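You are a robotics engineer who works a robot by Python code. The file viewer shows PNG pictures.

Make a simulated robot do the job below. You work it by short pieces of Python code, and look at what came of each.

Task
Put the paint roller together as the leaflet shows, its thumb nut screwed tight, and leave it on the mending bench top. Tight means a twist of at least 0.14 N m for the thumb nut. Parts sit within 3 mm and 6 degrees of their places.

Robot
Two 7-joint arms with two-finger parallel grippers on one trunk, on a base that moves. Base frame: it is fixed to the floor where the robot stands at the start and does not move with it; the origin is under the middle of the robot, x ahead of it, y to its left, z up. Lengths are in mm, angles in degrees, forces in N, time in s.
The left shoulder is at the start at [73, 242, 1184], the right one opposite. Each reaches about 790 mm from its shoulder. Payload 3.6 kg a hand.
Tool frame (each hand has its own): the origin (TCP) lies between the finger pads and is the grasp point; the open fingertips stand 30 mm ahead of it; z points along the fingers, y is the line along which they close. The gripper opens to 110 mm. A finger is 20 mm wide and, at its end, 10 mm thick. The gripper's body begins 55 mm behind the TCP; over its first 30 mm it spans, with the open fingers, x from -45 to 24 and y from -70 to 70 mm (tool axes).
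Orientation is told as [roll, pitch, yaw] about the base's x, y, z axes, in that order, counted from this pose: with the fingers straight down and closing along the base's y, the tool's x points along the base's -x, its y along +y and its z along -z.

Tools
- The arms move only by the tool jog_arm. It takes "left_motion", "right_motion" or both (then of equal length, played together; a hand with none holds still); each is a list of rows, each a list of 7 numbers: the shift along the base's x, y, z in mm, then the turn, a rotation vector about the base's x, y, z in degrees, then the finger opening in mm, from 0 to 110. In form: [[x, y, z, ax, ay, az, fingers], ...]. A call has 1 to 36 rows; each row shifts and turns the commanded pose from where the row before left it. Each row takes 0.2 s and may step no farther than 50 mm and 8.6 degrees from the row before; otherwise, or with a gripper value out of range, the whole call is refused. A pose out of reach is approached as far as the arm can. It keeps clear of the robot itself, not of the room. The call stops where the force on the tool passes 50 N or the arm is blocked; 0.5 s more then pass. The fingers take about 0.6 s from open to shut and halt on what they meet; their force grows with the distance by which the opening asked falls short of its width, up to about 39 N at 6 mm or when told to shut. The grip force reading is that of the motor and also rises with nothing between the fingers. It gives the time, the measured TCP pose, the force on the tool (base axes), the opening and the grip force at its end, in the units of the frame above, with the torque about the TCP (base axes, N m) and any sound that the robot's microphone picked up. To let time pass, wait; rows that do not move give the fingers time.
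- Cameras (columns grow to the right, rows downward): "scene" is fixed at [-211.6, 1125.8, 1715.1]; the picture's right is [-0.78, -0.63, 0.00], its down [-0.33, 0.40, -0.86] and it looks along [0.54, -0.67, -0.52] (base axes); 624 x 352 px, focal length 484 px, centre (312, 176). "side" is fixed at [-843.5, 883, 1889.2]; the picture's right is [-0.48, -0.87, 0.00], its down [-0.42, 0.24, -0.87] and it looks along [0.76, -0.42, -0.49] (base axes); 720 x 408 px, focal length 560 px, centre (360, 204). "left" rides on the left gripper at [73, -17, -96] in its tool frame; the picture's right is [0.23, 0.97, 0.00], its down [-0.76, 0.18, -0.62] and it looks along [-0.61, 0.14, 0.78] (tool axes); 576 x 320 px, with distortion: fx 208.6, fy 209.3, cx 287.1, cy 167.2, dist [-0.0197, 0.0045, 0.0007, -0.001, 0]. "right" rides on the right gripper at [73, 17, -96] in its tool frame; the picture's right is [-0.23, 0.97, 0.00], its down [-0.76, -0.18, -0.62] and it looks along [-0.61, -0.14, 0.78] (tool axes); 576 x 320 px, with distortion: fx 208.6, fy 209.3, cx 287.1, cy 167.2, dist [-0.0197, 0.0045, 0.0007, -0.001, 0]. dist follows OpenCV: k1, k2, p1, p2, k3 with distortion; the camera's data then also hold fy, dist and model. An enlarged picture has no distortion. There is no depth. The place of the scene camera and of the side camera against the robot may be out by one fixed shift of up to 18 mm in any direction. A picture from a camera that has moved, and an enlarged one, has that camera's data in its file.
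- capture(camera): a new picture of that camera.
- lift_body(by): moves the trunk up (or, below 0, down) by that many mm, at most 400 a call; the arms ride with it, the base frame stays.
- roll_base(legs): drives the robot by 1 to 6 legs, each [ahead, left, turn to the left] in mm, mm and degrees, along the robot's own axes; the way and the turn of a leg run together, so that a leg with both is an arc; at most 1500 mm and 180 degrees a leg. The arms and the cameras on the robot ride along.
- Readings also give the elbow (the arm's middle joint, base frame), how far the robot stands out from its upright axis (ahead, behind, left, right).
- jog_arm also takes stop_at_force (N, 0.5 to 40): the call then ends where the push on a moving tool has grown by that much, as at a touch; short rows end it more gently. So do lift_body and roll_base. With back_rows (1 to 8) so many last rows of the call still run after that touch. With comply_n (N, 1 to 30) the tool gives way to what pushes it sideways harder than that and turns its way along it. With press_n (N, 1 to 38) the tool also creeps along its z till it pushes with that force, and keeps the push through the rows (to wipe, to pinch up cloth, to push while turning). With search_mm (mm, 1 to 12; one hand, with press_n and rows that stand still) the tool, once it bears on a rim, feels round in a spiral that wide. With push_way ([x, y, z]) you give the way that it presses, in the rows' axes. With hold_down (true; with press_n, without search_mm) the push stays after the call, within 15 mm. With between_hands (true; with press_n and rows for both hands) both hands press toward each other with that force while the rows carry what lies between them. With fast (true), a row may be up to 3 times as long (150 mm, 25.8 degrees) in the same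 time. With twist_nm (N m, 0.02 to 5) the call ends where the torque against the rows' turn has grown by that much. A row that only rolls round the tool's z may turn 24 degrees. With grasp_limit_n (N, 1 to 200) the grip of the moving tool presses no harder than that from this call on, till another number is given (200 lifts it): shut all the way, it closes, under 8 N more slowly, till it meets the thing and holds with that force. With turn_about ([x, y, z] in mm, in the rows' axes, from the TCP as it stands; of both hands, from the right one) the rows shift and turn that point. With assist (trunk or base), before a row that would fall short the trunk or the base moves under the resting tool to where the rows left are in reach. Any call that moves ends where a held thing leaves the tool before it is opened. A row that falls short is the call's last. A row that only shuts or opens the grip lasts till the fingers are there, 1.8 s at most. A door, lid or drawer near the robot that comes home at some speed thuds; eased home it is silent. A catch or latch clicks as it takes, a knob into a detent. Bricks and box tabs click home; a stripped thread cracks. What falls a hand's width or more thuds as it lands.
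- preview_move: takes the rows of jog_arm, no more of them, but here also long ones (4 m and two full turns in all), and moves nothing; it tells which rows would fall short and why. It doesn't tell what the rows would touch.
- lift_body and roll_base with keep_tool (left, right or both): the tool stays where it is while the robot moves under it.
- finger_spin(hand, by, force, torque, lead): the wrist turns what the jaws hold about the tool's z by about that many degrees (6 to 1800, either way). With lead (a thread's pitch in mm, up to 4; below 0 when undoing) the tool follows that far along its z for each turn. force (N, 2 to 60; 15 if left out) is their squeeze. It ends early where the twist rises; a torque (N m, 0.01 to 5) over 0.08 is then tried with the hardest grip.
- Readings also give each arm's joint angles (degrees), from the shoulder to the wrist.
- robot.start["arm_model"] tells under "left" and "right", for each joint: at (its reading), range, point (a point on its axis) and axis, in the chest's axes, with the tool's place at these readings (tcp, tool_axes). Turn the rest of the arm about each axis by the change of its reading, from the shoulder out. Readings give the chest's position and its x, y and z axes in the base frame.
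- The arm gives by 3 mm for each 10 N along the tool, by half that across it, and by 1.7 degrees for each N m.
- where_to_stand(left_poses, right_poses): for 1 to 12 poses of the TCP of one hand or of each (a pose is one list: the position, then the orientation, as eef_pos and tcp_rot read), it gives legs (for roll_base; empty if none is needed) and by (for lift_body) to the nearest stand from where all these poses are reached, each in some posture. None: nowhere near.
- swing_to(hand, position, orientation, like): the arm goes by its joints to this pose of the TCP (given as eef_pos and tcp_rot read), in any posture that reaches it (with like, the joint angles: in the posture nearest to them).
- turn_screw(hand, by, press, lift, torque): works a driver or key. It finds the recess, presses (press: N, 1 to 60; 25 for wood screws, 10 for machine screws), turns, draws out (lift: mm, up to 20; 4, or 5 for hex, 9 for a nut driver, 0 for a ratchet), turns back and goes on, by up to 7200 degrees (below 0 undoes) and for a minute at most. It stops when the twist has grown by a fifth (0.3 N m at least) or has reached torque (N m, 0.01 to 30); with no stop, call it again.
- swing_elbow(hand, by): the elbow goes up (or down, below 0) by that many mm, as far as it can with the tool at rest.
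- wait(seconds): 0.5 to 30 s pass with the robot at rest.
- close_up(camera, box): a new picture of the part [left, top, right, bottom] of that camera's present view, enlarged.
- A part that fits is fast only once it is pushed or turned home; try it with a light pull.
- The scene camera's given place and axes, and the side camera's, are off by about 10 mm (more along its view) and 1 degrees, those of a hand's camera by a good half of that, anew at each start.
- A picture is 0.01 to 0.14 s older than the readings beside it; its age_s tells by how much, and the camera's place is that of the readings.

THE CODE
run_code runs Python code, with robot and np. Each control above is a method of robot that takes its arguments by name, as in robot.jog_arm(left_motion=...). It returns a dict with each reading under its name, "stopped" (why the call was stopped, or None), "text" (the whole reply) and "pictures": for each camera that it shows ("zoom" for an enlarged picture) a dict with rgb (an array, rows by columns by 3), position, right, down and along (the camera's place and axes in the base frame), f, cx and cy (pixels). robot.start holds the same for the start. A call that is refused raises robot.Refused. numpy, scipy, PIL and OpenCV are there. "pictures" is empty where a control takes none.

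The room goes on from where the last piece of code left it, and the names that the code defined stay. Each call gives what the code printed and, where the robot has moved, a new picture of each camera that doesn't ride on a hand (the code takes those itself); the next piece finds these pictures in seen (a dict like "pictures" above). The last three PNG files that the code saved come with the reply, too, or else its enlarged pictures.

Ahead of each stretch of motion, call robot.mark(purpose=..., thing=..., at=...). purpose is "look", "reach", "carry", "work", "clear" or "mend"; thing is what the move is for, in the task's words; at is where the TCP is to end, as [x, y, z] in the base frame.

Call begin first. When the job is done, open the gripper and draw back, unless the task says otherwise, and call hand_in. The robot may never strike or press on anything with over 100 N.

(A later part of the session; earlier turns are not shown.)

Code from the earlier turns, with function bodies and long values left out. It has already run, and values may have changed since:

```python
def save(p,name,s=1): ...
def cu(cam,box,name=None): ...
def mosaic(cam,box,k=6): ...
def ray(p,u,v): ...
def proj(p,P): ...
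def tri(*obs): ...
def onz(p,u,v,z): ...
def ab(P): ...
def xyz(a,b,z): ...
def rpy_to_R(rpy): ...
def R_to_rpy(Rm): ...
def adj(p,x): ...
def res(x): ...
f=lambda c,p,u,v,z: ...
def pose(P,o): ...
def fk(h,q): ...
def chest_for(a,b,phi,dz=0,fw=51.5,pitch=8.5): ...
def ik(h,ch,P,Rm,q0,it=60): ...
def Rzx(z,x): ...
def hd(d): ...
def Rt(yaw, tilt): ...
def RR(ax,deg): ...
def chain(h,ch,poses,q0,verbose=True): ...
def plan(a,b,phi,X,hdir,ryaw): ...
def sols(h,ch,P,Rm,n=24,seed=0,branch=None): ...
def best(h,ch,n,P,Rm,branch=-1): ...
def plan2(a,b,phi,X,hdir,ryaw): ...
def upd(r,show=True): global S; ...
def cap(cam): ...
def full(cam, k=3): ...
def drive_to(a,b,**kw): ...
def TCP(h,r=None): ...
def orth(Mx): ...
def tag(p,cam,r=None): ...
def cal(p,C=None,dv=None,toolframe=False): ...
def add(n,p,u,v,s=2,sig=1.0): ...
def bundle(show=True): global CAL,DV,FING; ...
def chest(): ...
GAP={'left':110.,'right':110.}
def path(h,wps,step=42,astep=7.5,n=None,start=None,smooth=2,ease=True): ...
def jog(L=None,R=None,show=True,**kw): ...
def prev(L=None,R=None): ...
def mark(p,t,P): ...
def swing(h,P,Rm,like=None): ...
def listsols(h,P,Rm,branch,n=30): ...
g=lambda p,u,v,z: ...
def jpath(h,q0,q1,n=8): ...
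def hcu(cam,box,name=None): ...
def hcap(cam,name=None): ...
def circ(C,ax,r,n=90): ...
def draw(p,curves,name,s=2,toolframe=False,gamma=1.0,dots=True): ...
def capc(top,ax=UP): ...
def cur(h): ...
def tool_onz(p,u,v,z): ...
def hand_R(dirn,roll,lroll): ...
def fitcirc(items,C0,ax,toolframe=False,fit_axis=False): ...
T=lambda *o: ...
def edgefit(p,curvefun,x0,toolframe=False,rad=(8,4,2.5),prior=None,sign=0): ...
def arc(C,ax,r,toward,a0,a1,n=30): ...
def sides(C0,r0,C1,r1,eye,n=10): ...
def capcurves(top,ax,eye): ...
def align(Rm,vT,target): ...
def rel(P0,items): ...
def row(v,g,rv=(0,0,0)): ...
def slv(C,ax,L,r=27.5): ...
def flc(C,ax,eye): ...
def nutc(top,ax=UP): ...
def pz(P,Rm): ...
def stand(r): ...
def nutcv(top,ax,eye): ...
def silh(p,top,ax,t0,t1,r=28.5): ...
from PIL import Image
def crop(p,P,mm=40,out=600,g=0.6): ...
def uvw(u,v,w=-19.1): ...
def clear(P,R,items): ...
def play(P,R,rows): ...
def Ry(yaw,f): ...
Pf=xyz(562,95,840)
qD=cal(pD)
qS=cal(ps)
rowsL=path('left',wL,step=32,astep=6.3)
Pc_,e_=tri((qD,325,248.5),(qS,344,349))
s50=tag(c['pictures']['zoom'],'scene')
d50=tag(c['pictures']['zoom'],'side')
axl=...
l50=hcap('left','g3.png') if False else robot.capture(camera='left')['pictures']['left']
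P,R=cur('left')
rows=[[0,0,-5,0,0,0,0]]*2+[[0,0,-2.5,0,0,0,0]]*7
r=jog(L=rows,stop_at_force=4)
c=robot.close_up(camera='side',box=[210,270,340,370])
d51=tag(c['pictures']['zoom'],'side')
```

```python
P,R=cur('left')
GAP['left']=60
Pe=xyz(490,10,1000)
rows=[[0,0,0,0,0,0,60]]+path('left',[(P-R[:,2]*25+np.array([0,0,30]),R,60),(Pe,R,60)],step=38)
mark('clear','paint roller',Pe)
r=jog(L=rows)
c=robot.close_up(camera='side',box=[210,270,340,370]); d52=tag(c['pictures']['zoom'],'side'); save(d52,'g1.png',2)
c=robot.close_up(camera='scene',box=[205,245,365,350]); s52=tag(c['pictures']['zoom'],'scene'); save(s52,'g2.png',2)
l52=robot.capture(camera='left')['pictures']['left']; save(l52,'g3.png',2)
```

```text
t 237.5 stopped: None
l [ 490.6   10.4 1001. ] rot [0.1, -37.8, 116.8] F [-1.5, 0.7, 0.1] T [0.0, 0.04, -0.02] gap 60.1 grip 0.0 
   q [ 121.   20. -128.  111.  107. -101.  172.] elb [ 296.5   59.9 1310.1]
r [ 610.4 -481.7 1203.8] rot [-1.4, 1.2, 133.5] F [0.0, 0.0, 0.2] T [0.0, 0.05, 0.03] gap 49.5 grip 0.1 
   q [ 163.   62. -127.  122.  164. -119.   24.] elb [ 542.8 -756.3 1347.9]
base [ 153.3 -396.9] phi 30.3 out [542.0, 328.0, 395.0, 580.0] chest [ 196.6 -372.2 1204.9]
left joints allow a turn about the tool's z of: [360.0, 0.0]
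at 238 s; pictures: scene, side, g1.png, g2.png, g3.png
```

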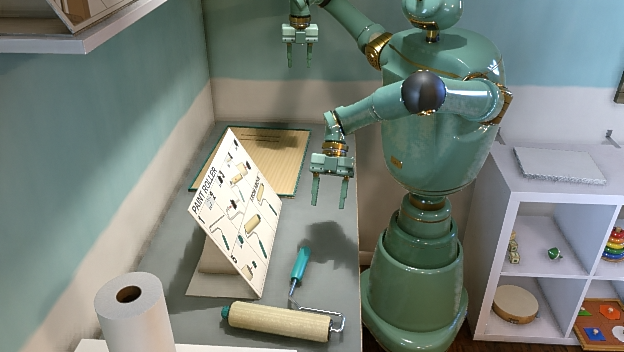

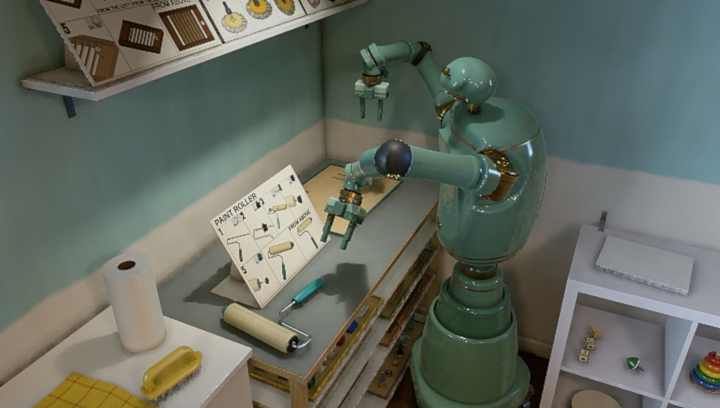

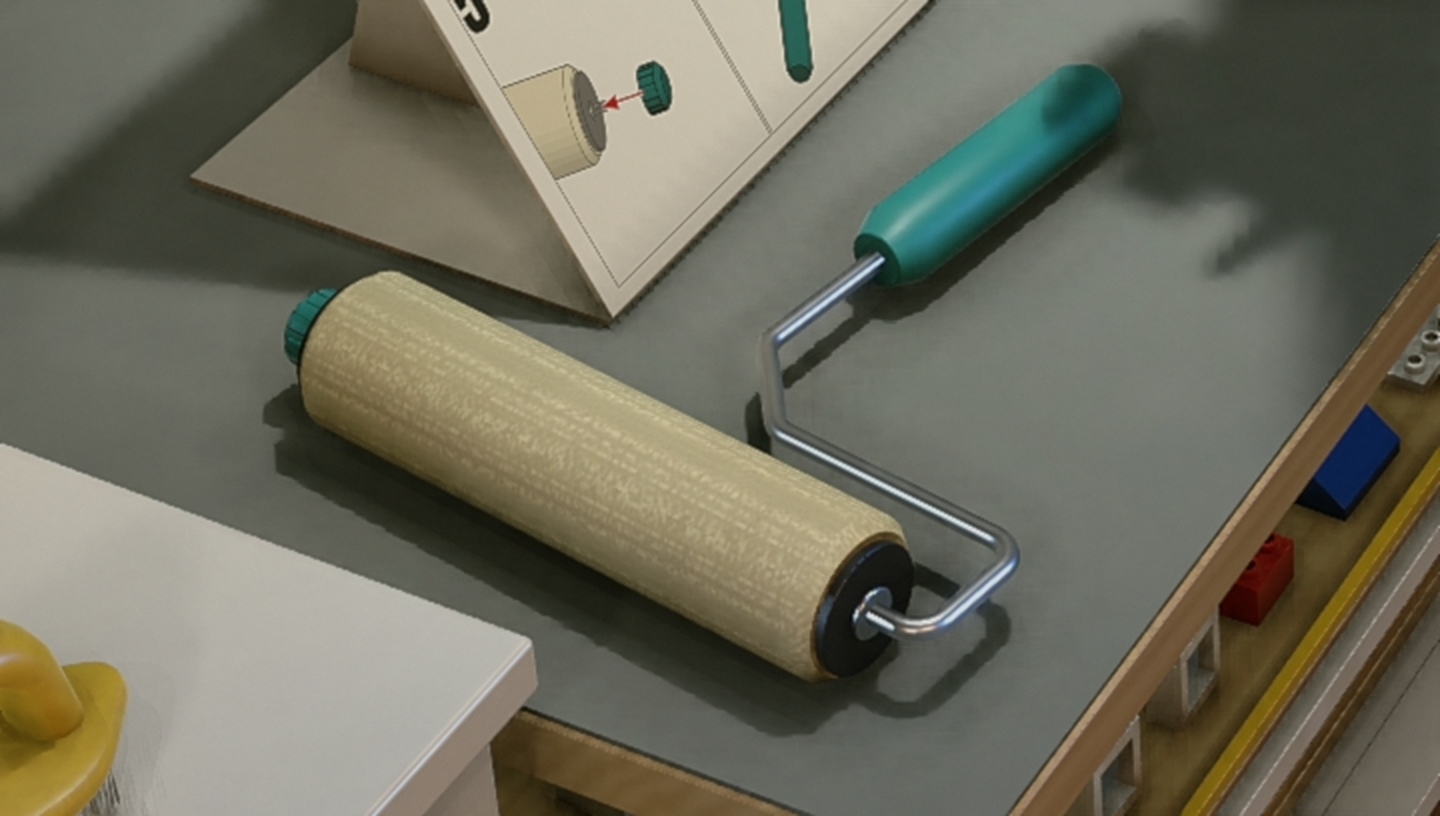

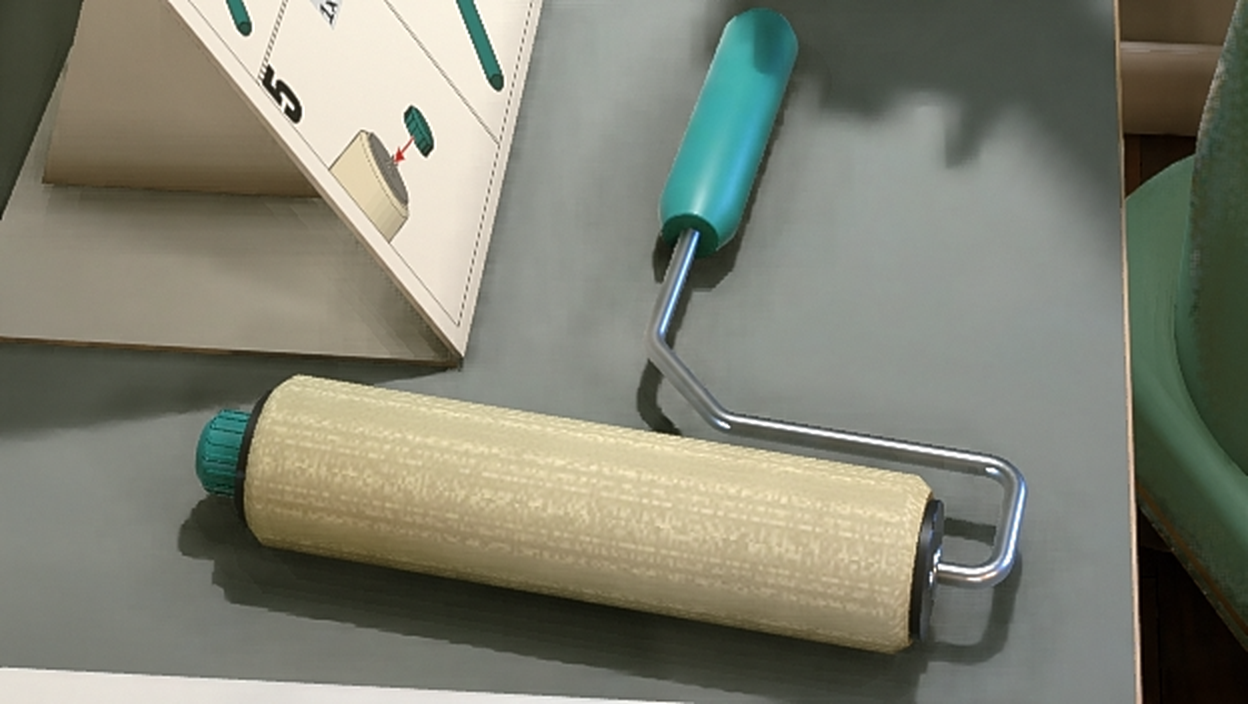

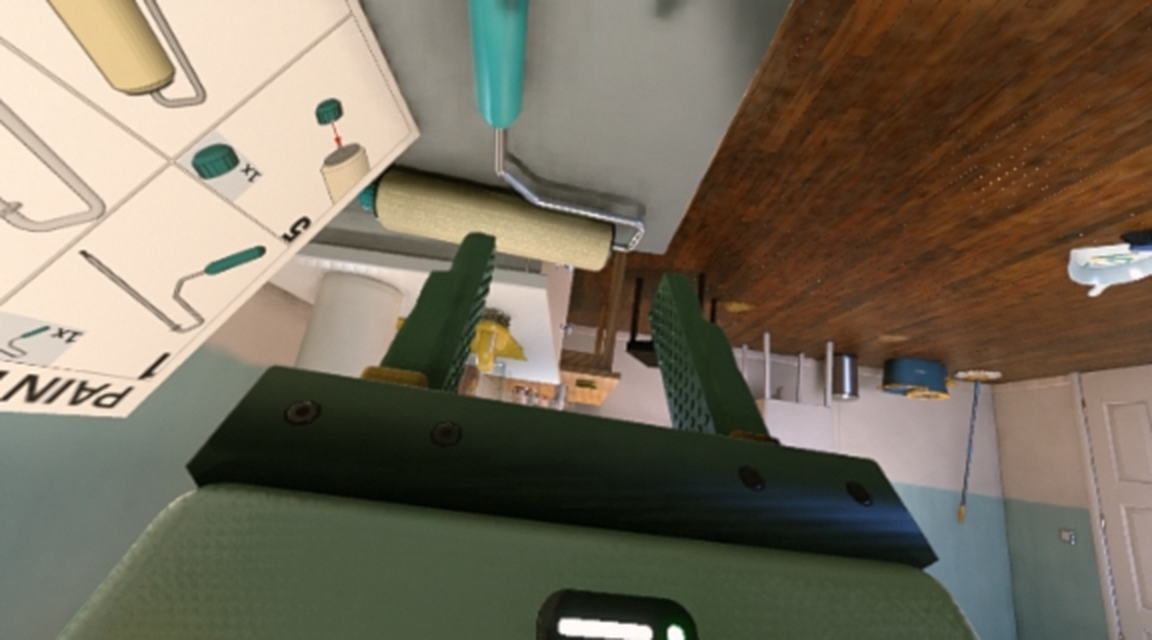

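```python
c=robot.close_up(camera='scene',box=[210,298,254,324]); save(c['pictures']['zoom'],'g1.png',2)
c=robot.close_up(camera='scene',box=[308,310,352,340]); save(c['pictures']['zoom'],'g2.png',2)
c=robot.close_up(camera='left',box=[170,70,340,150]); save(c['pictures']['zoom'],'g3.png',2)
```

```text
at 238 s; pictures: g1.png, g2.png, g3.png
```

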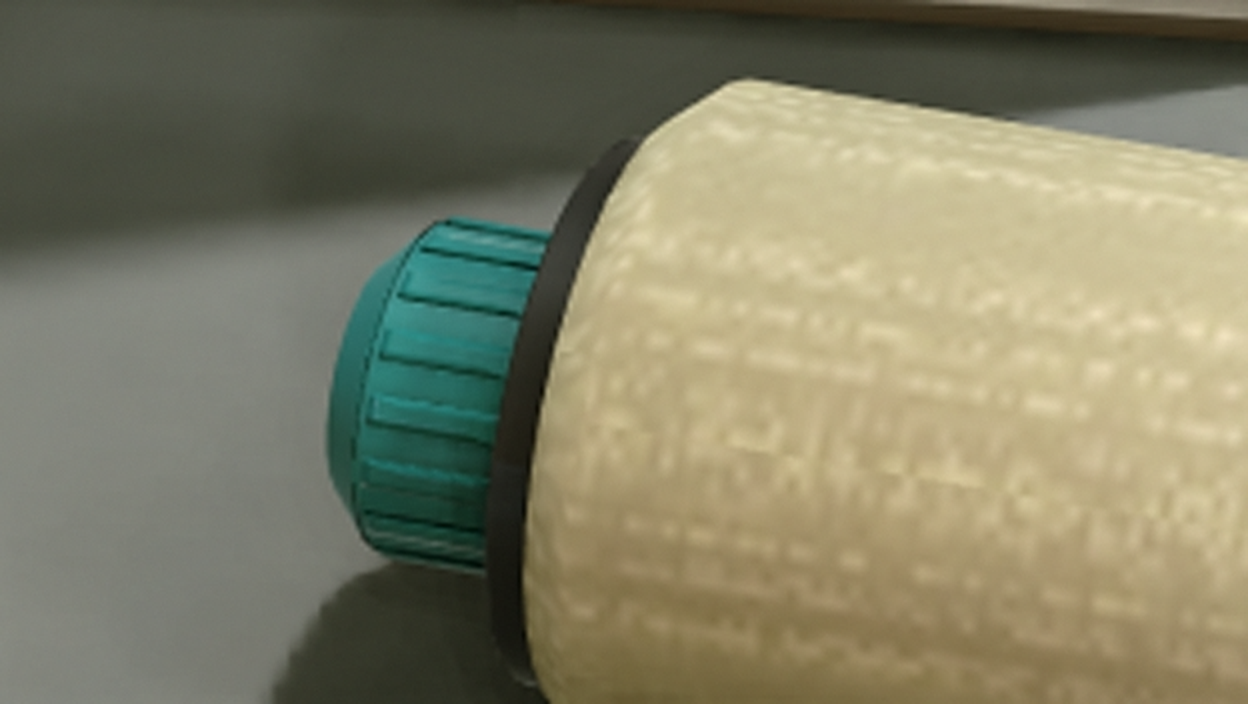

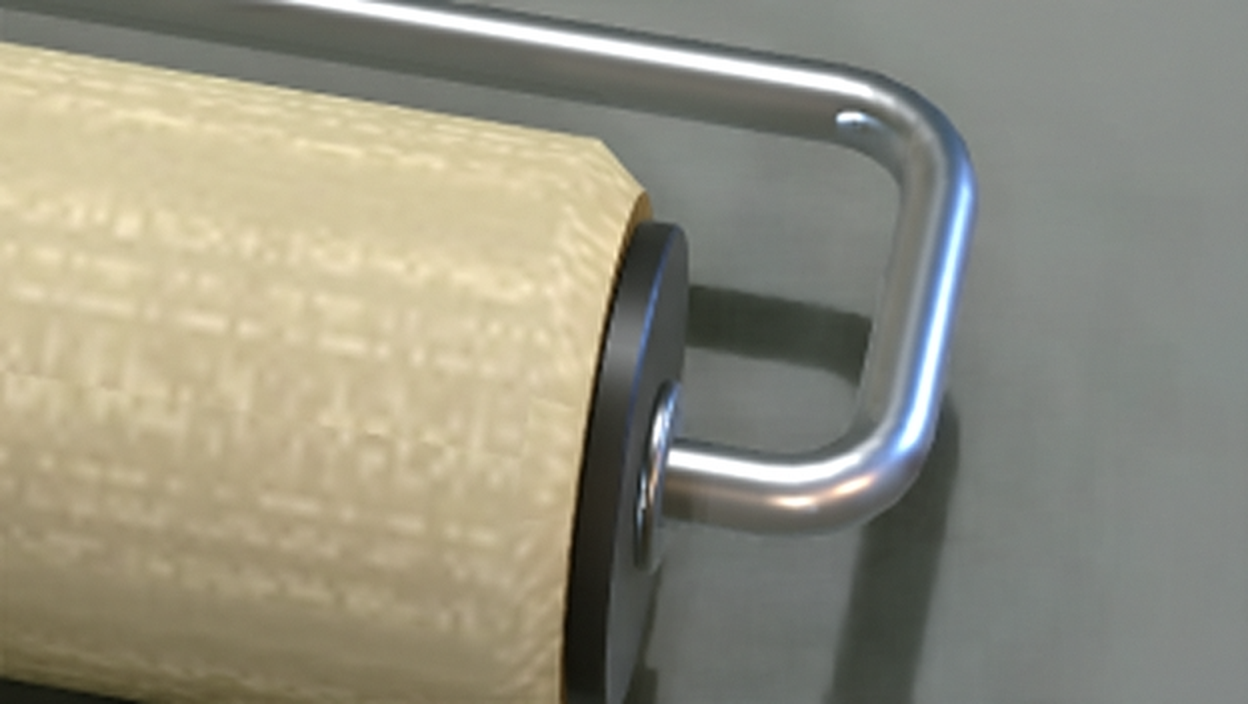

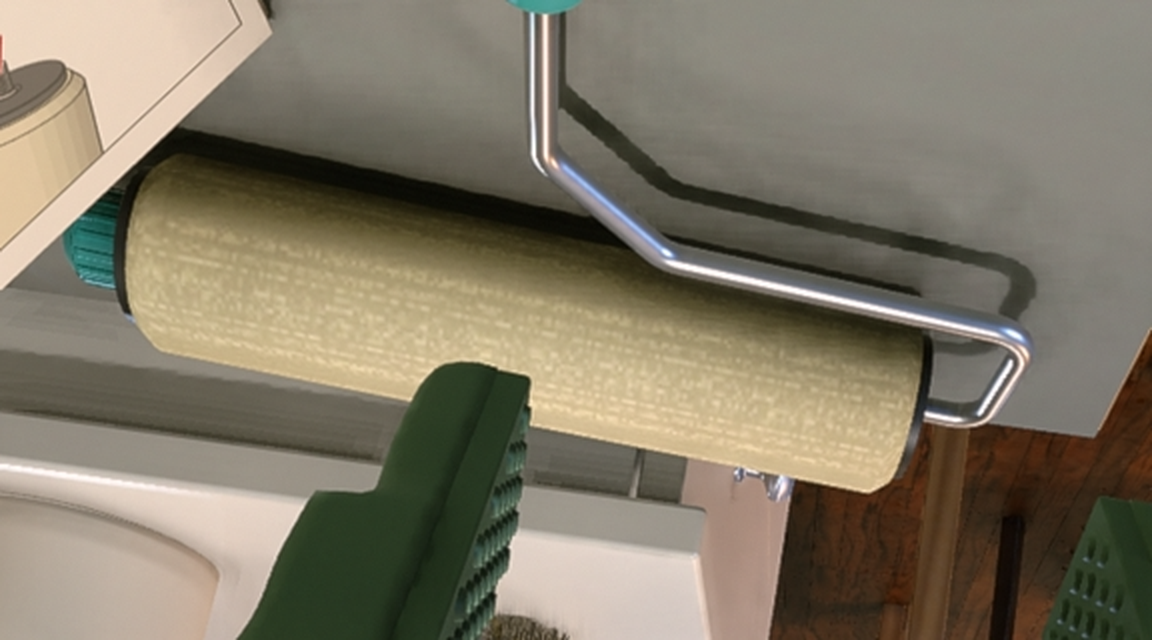

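```python
c=robot.close_up(camera='side',box=[276,328,316,356]); d53=tag(c['pictures']['zoom'],'side')
im=(np.clip(d53['rgb']/255*1.5,0,1)**0.6*255).astype(np.uint8)
Image.fromarray(im).resize((im.shape[1]*2,im.shape[0]*2),Image.BICUBIC).save('g1.png')
c=robot.close_up(camera='scene',box=[304,308,356,346]); s53=tag(c['pictures']['zoom'],'scene')
im=(np.clip(s53['rgb']/255,0,1)**0.7*255).astype(np.uint8)
Image.fromarray(im).resize((im.shape[1]*2,im.shape[0]*2),Image.BICUBIC).save('g2.png')
print(d53['f'],s53['f'])
```

```text
8167.1 4479.3
at 238 s; pictures: g1.png, g2.png
```

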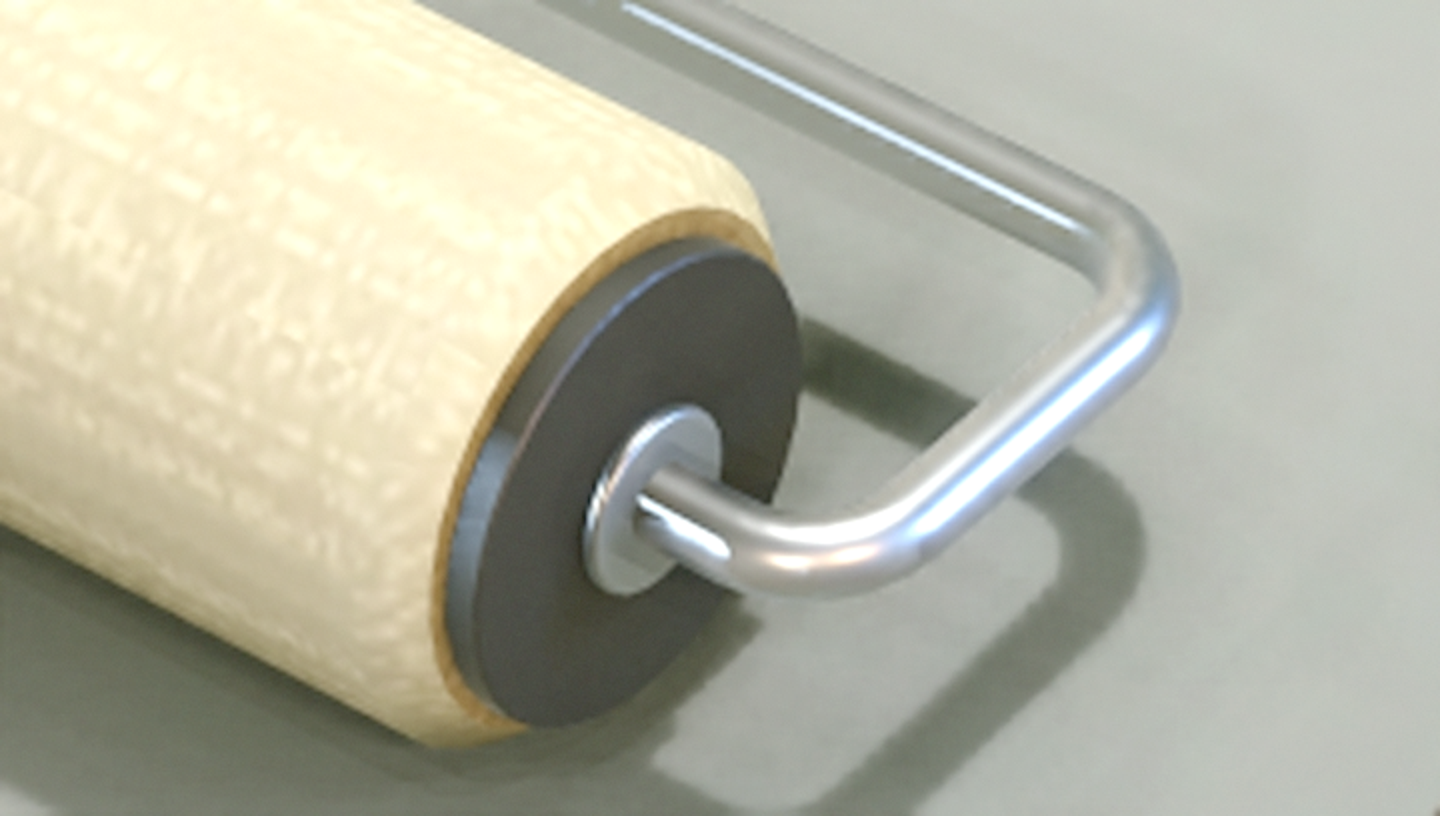

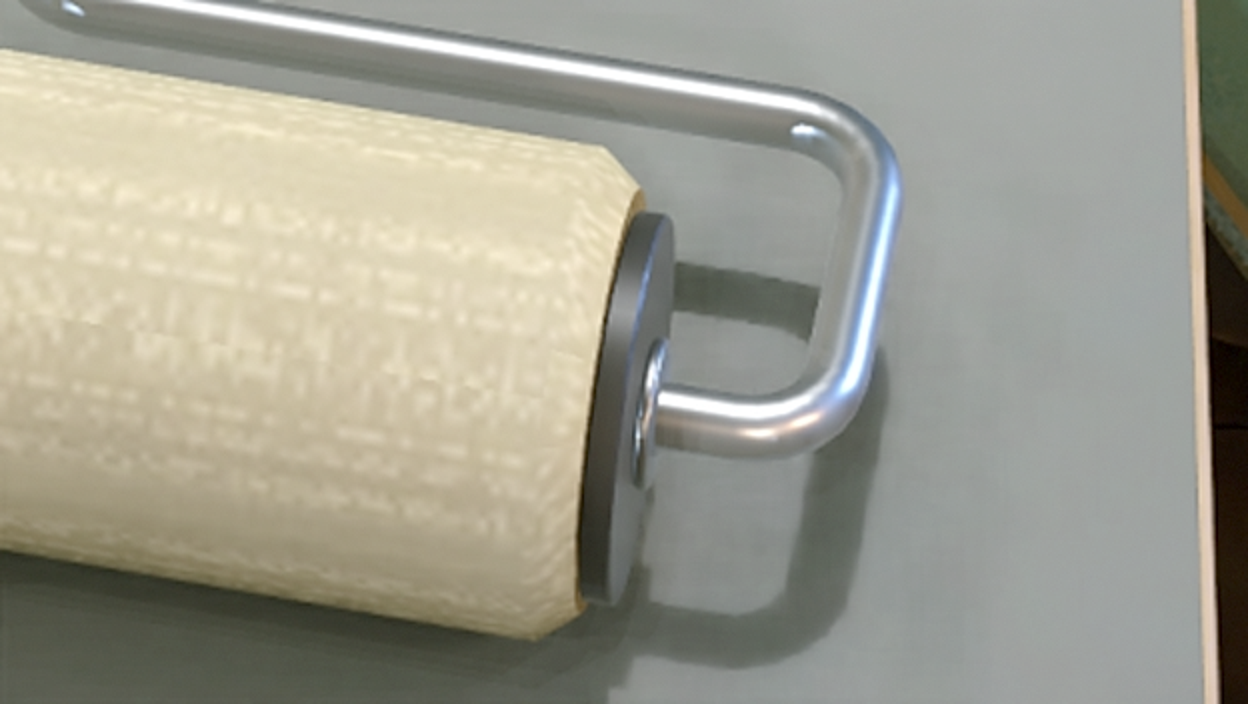

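Request:
hand_in()

```text
Handed in.
```

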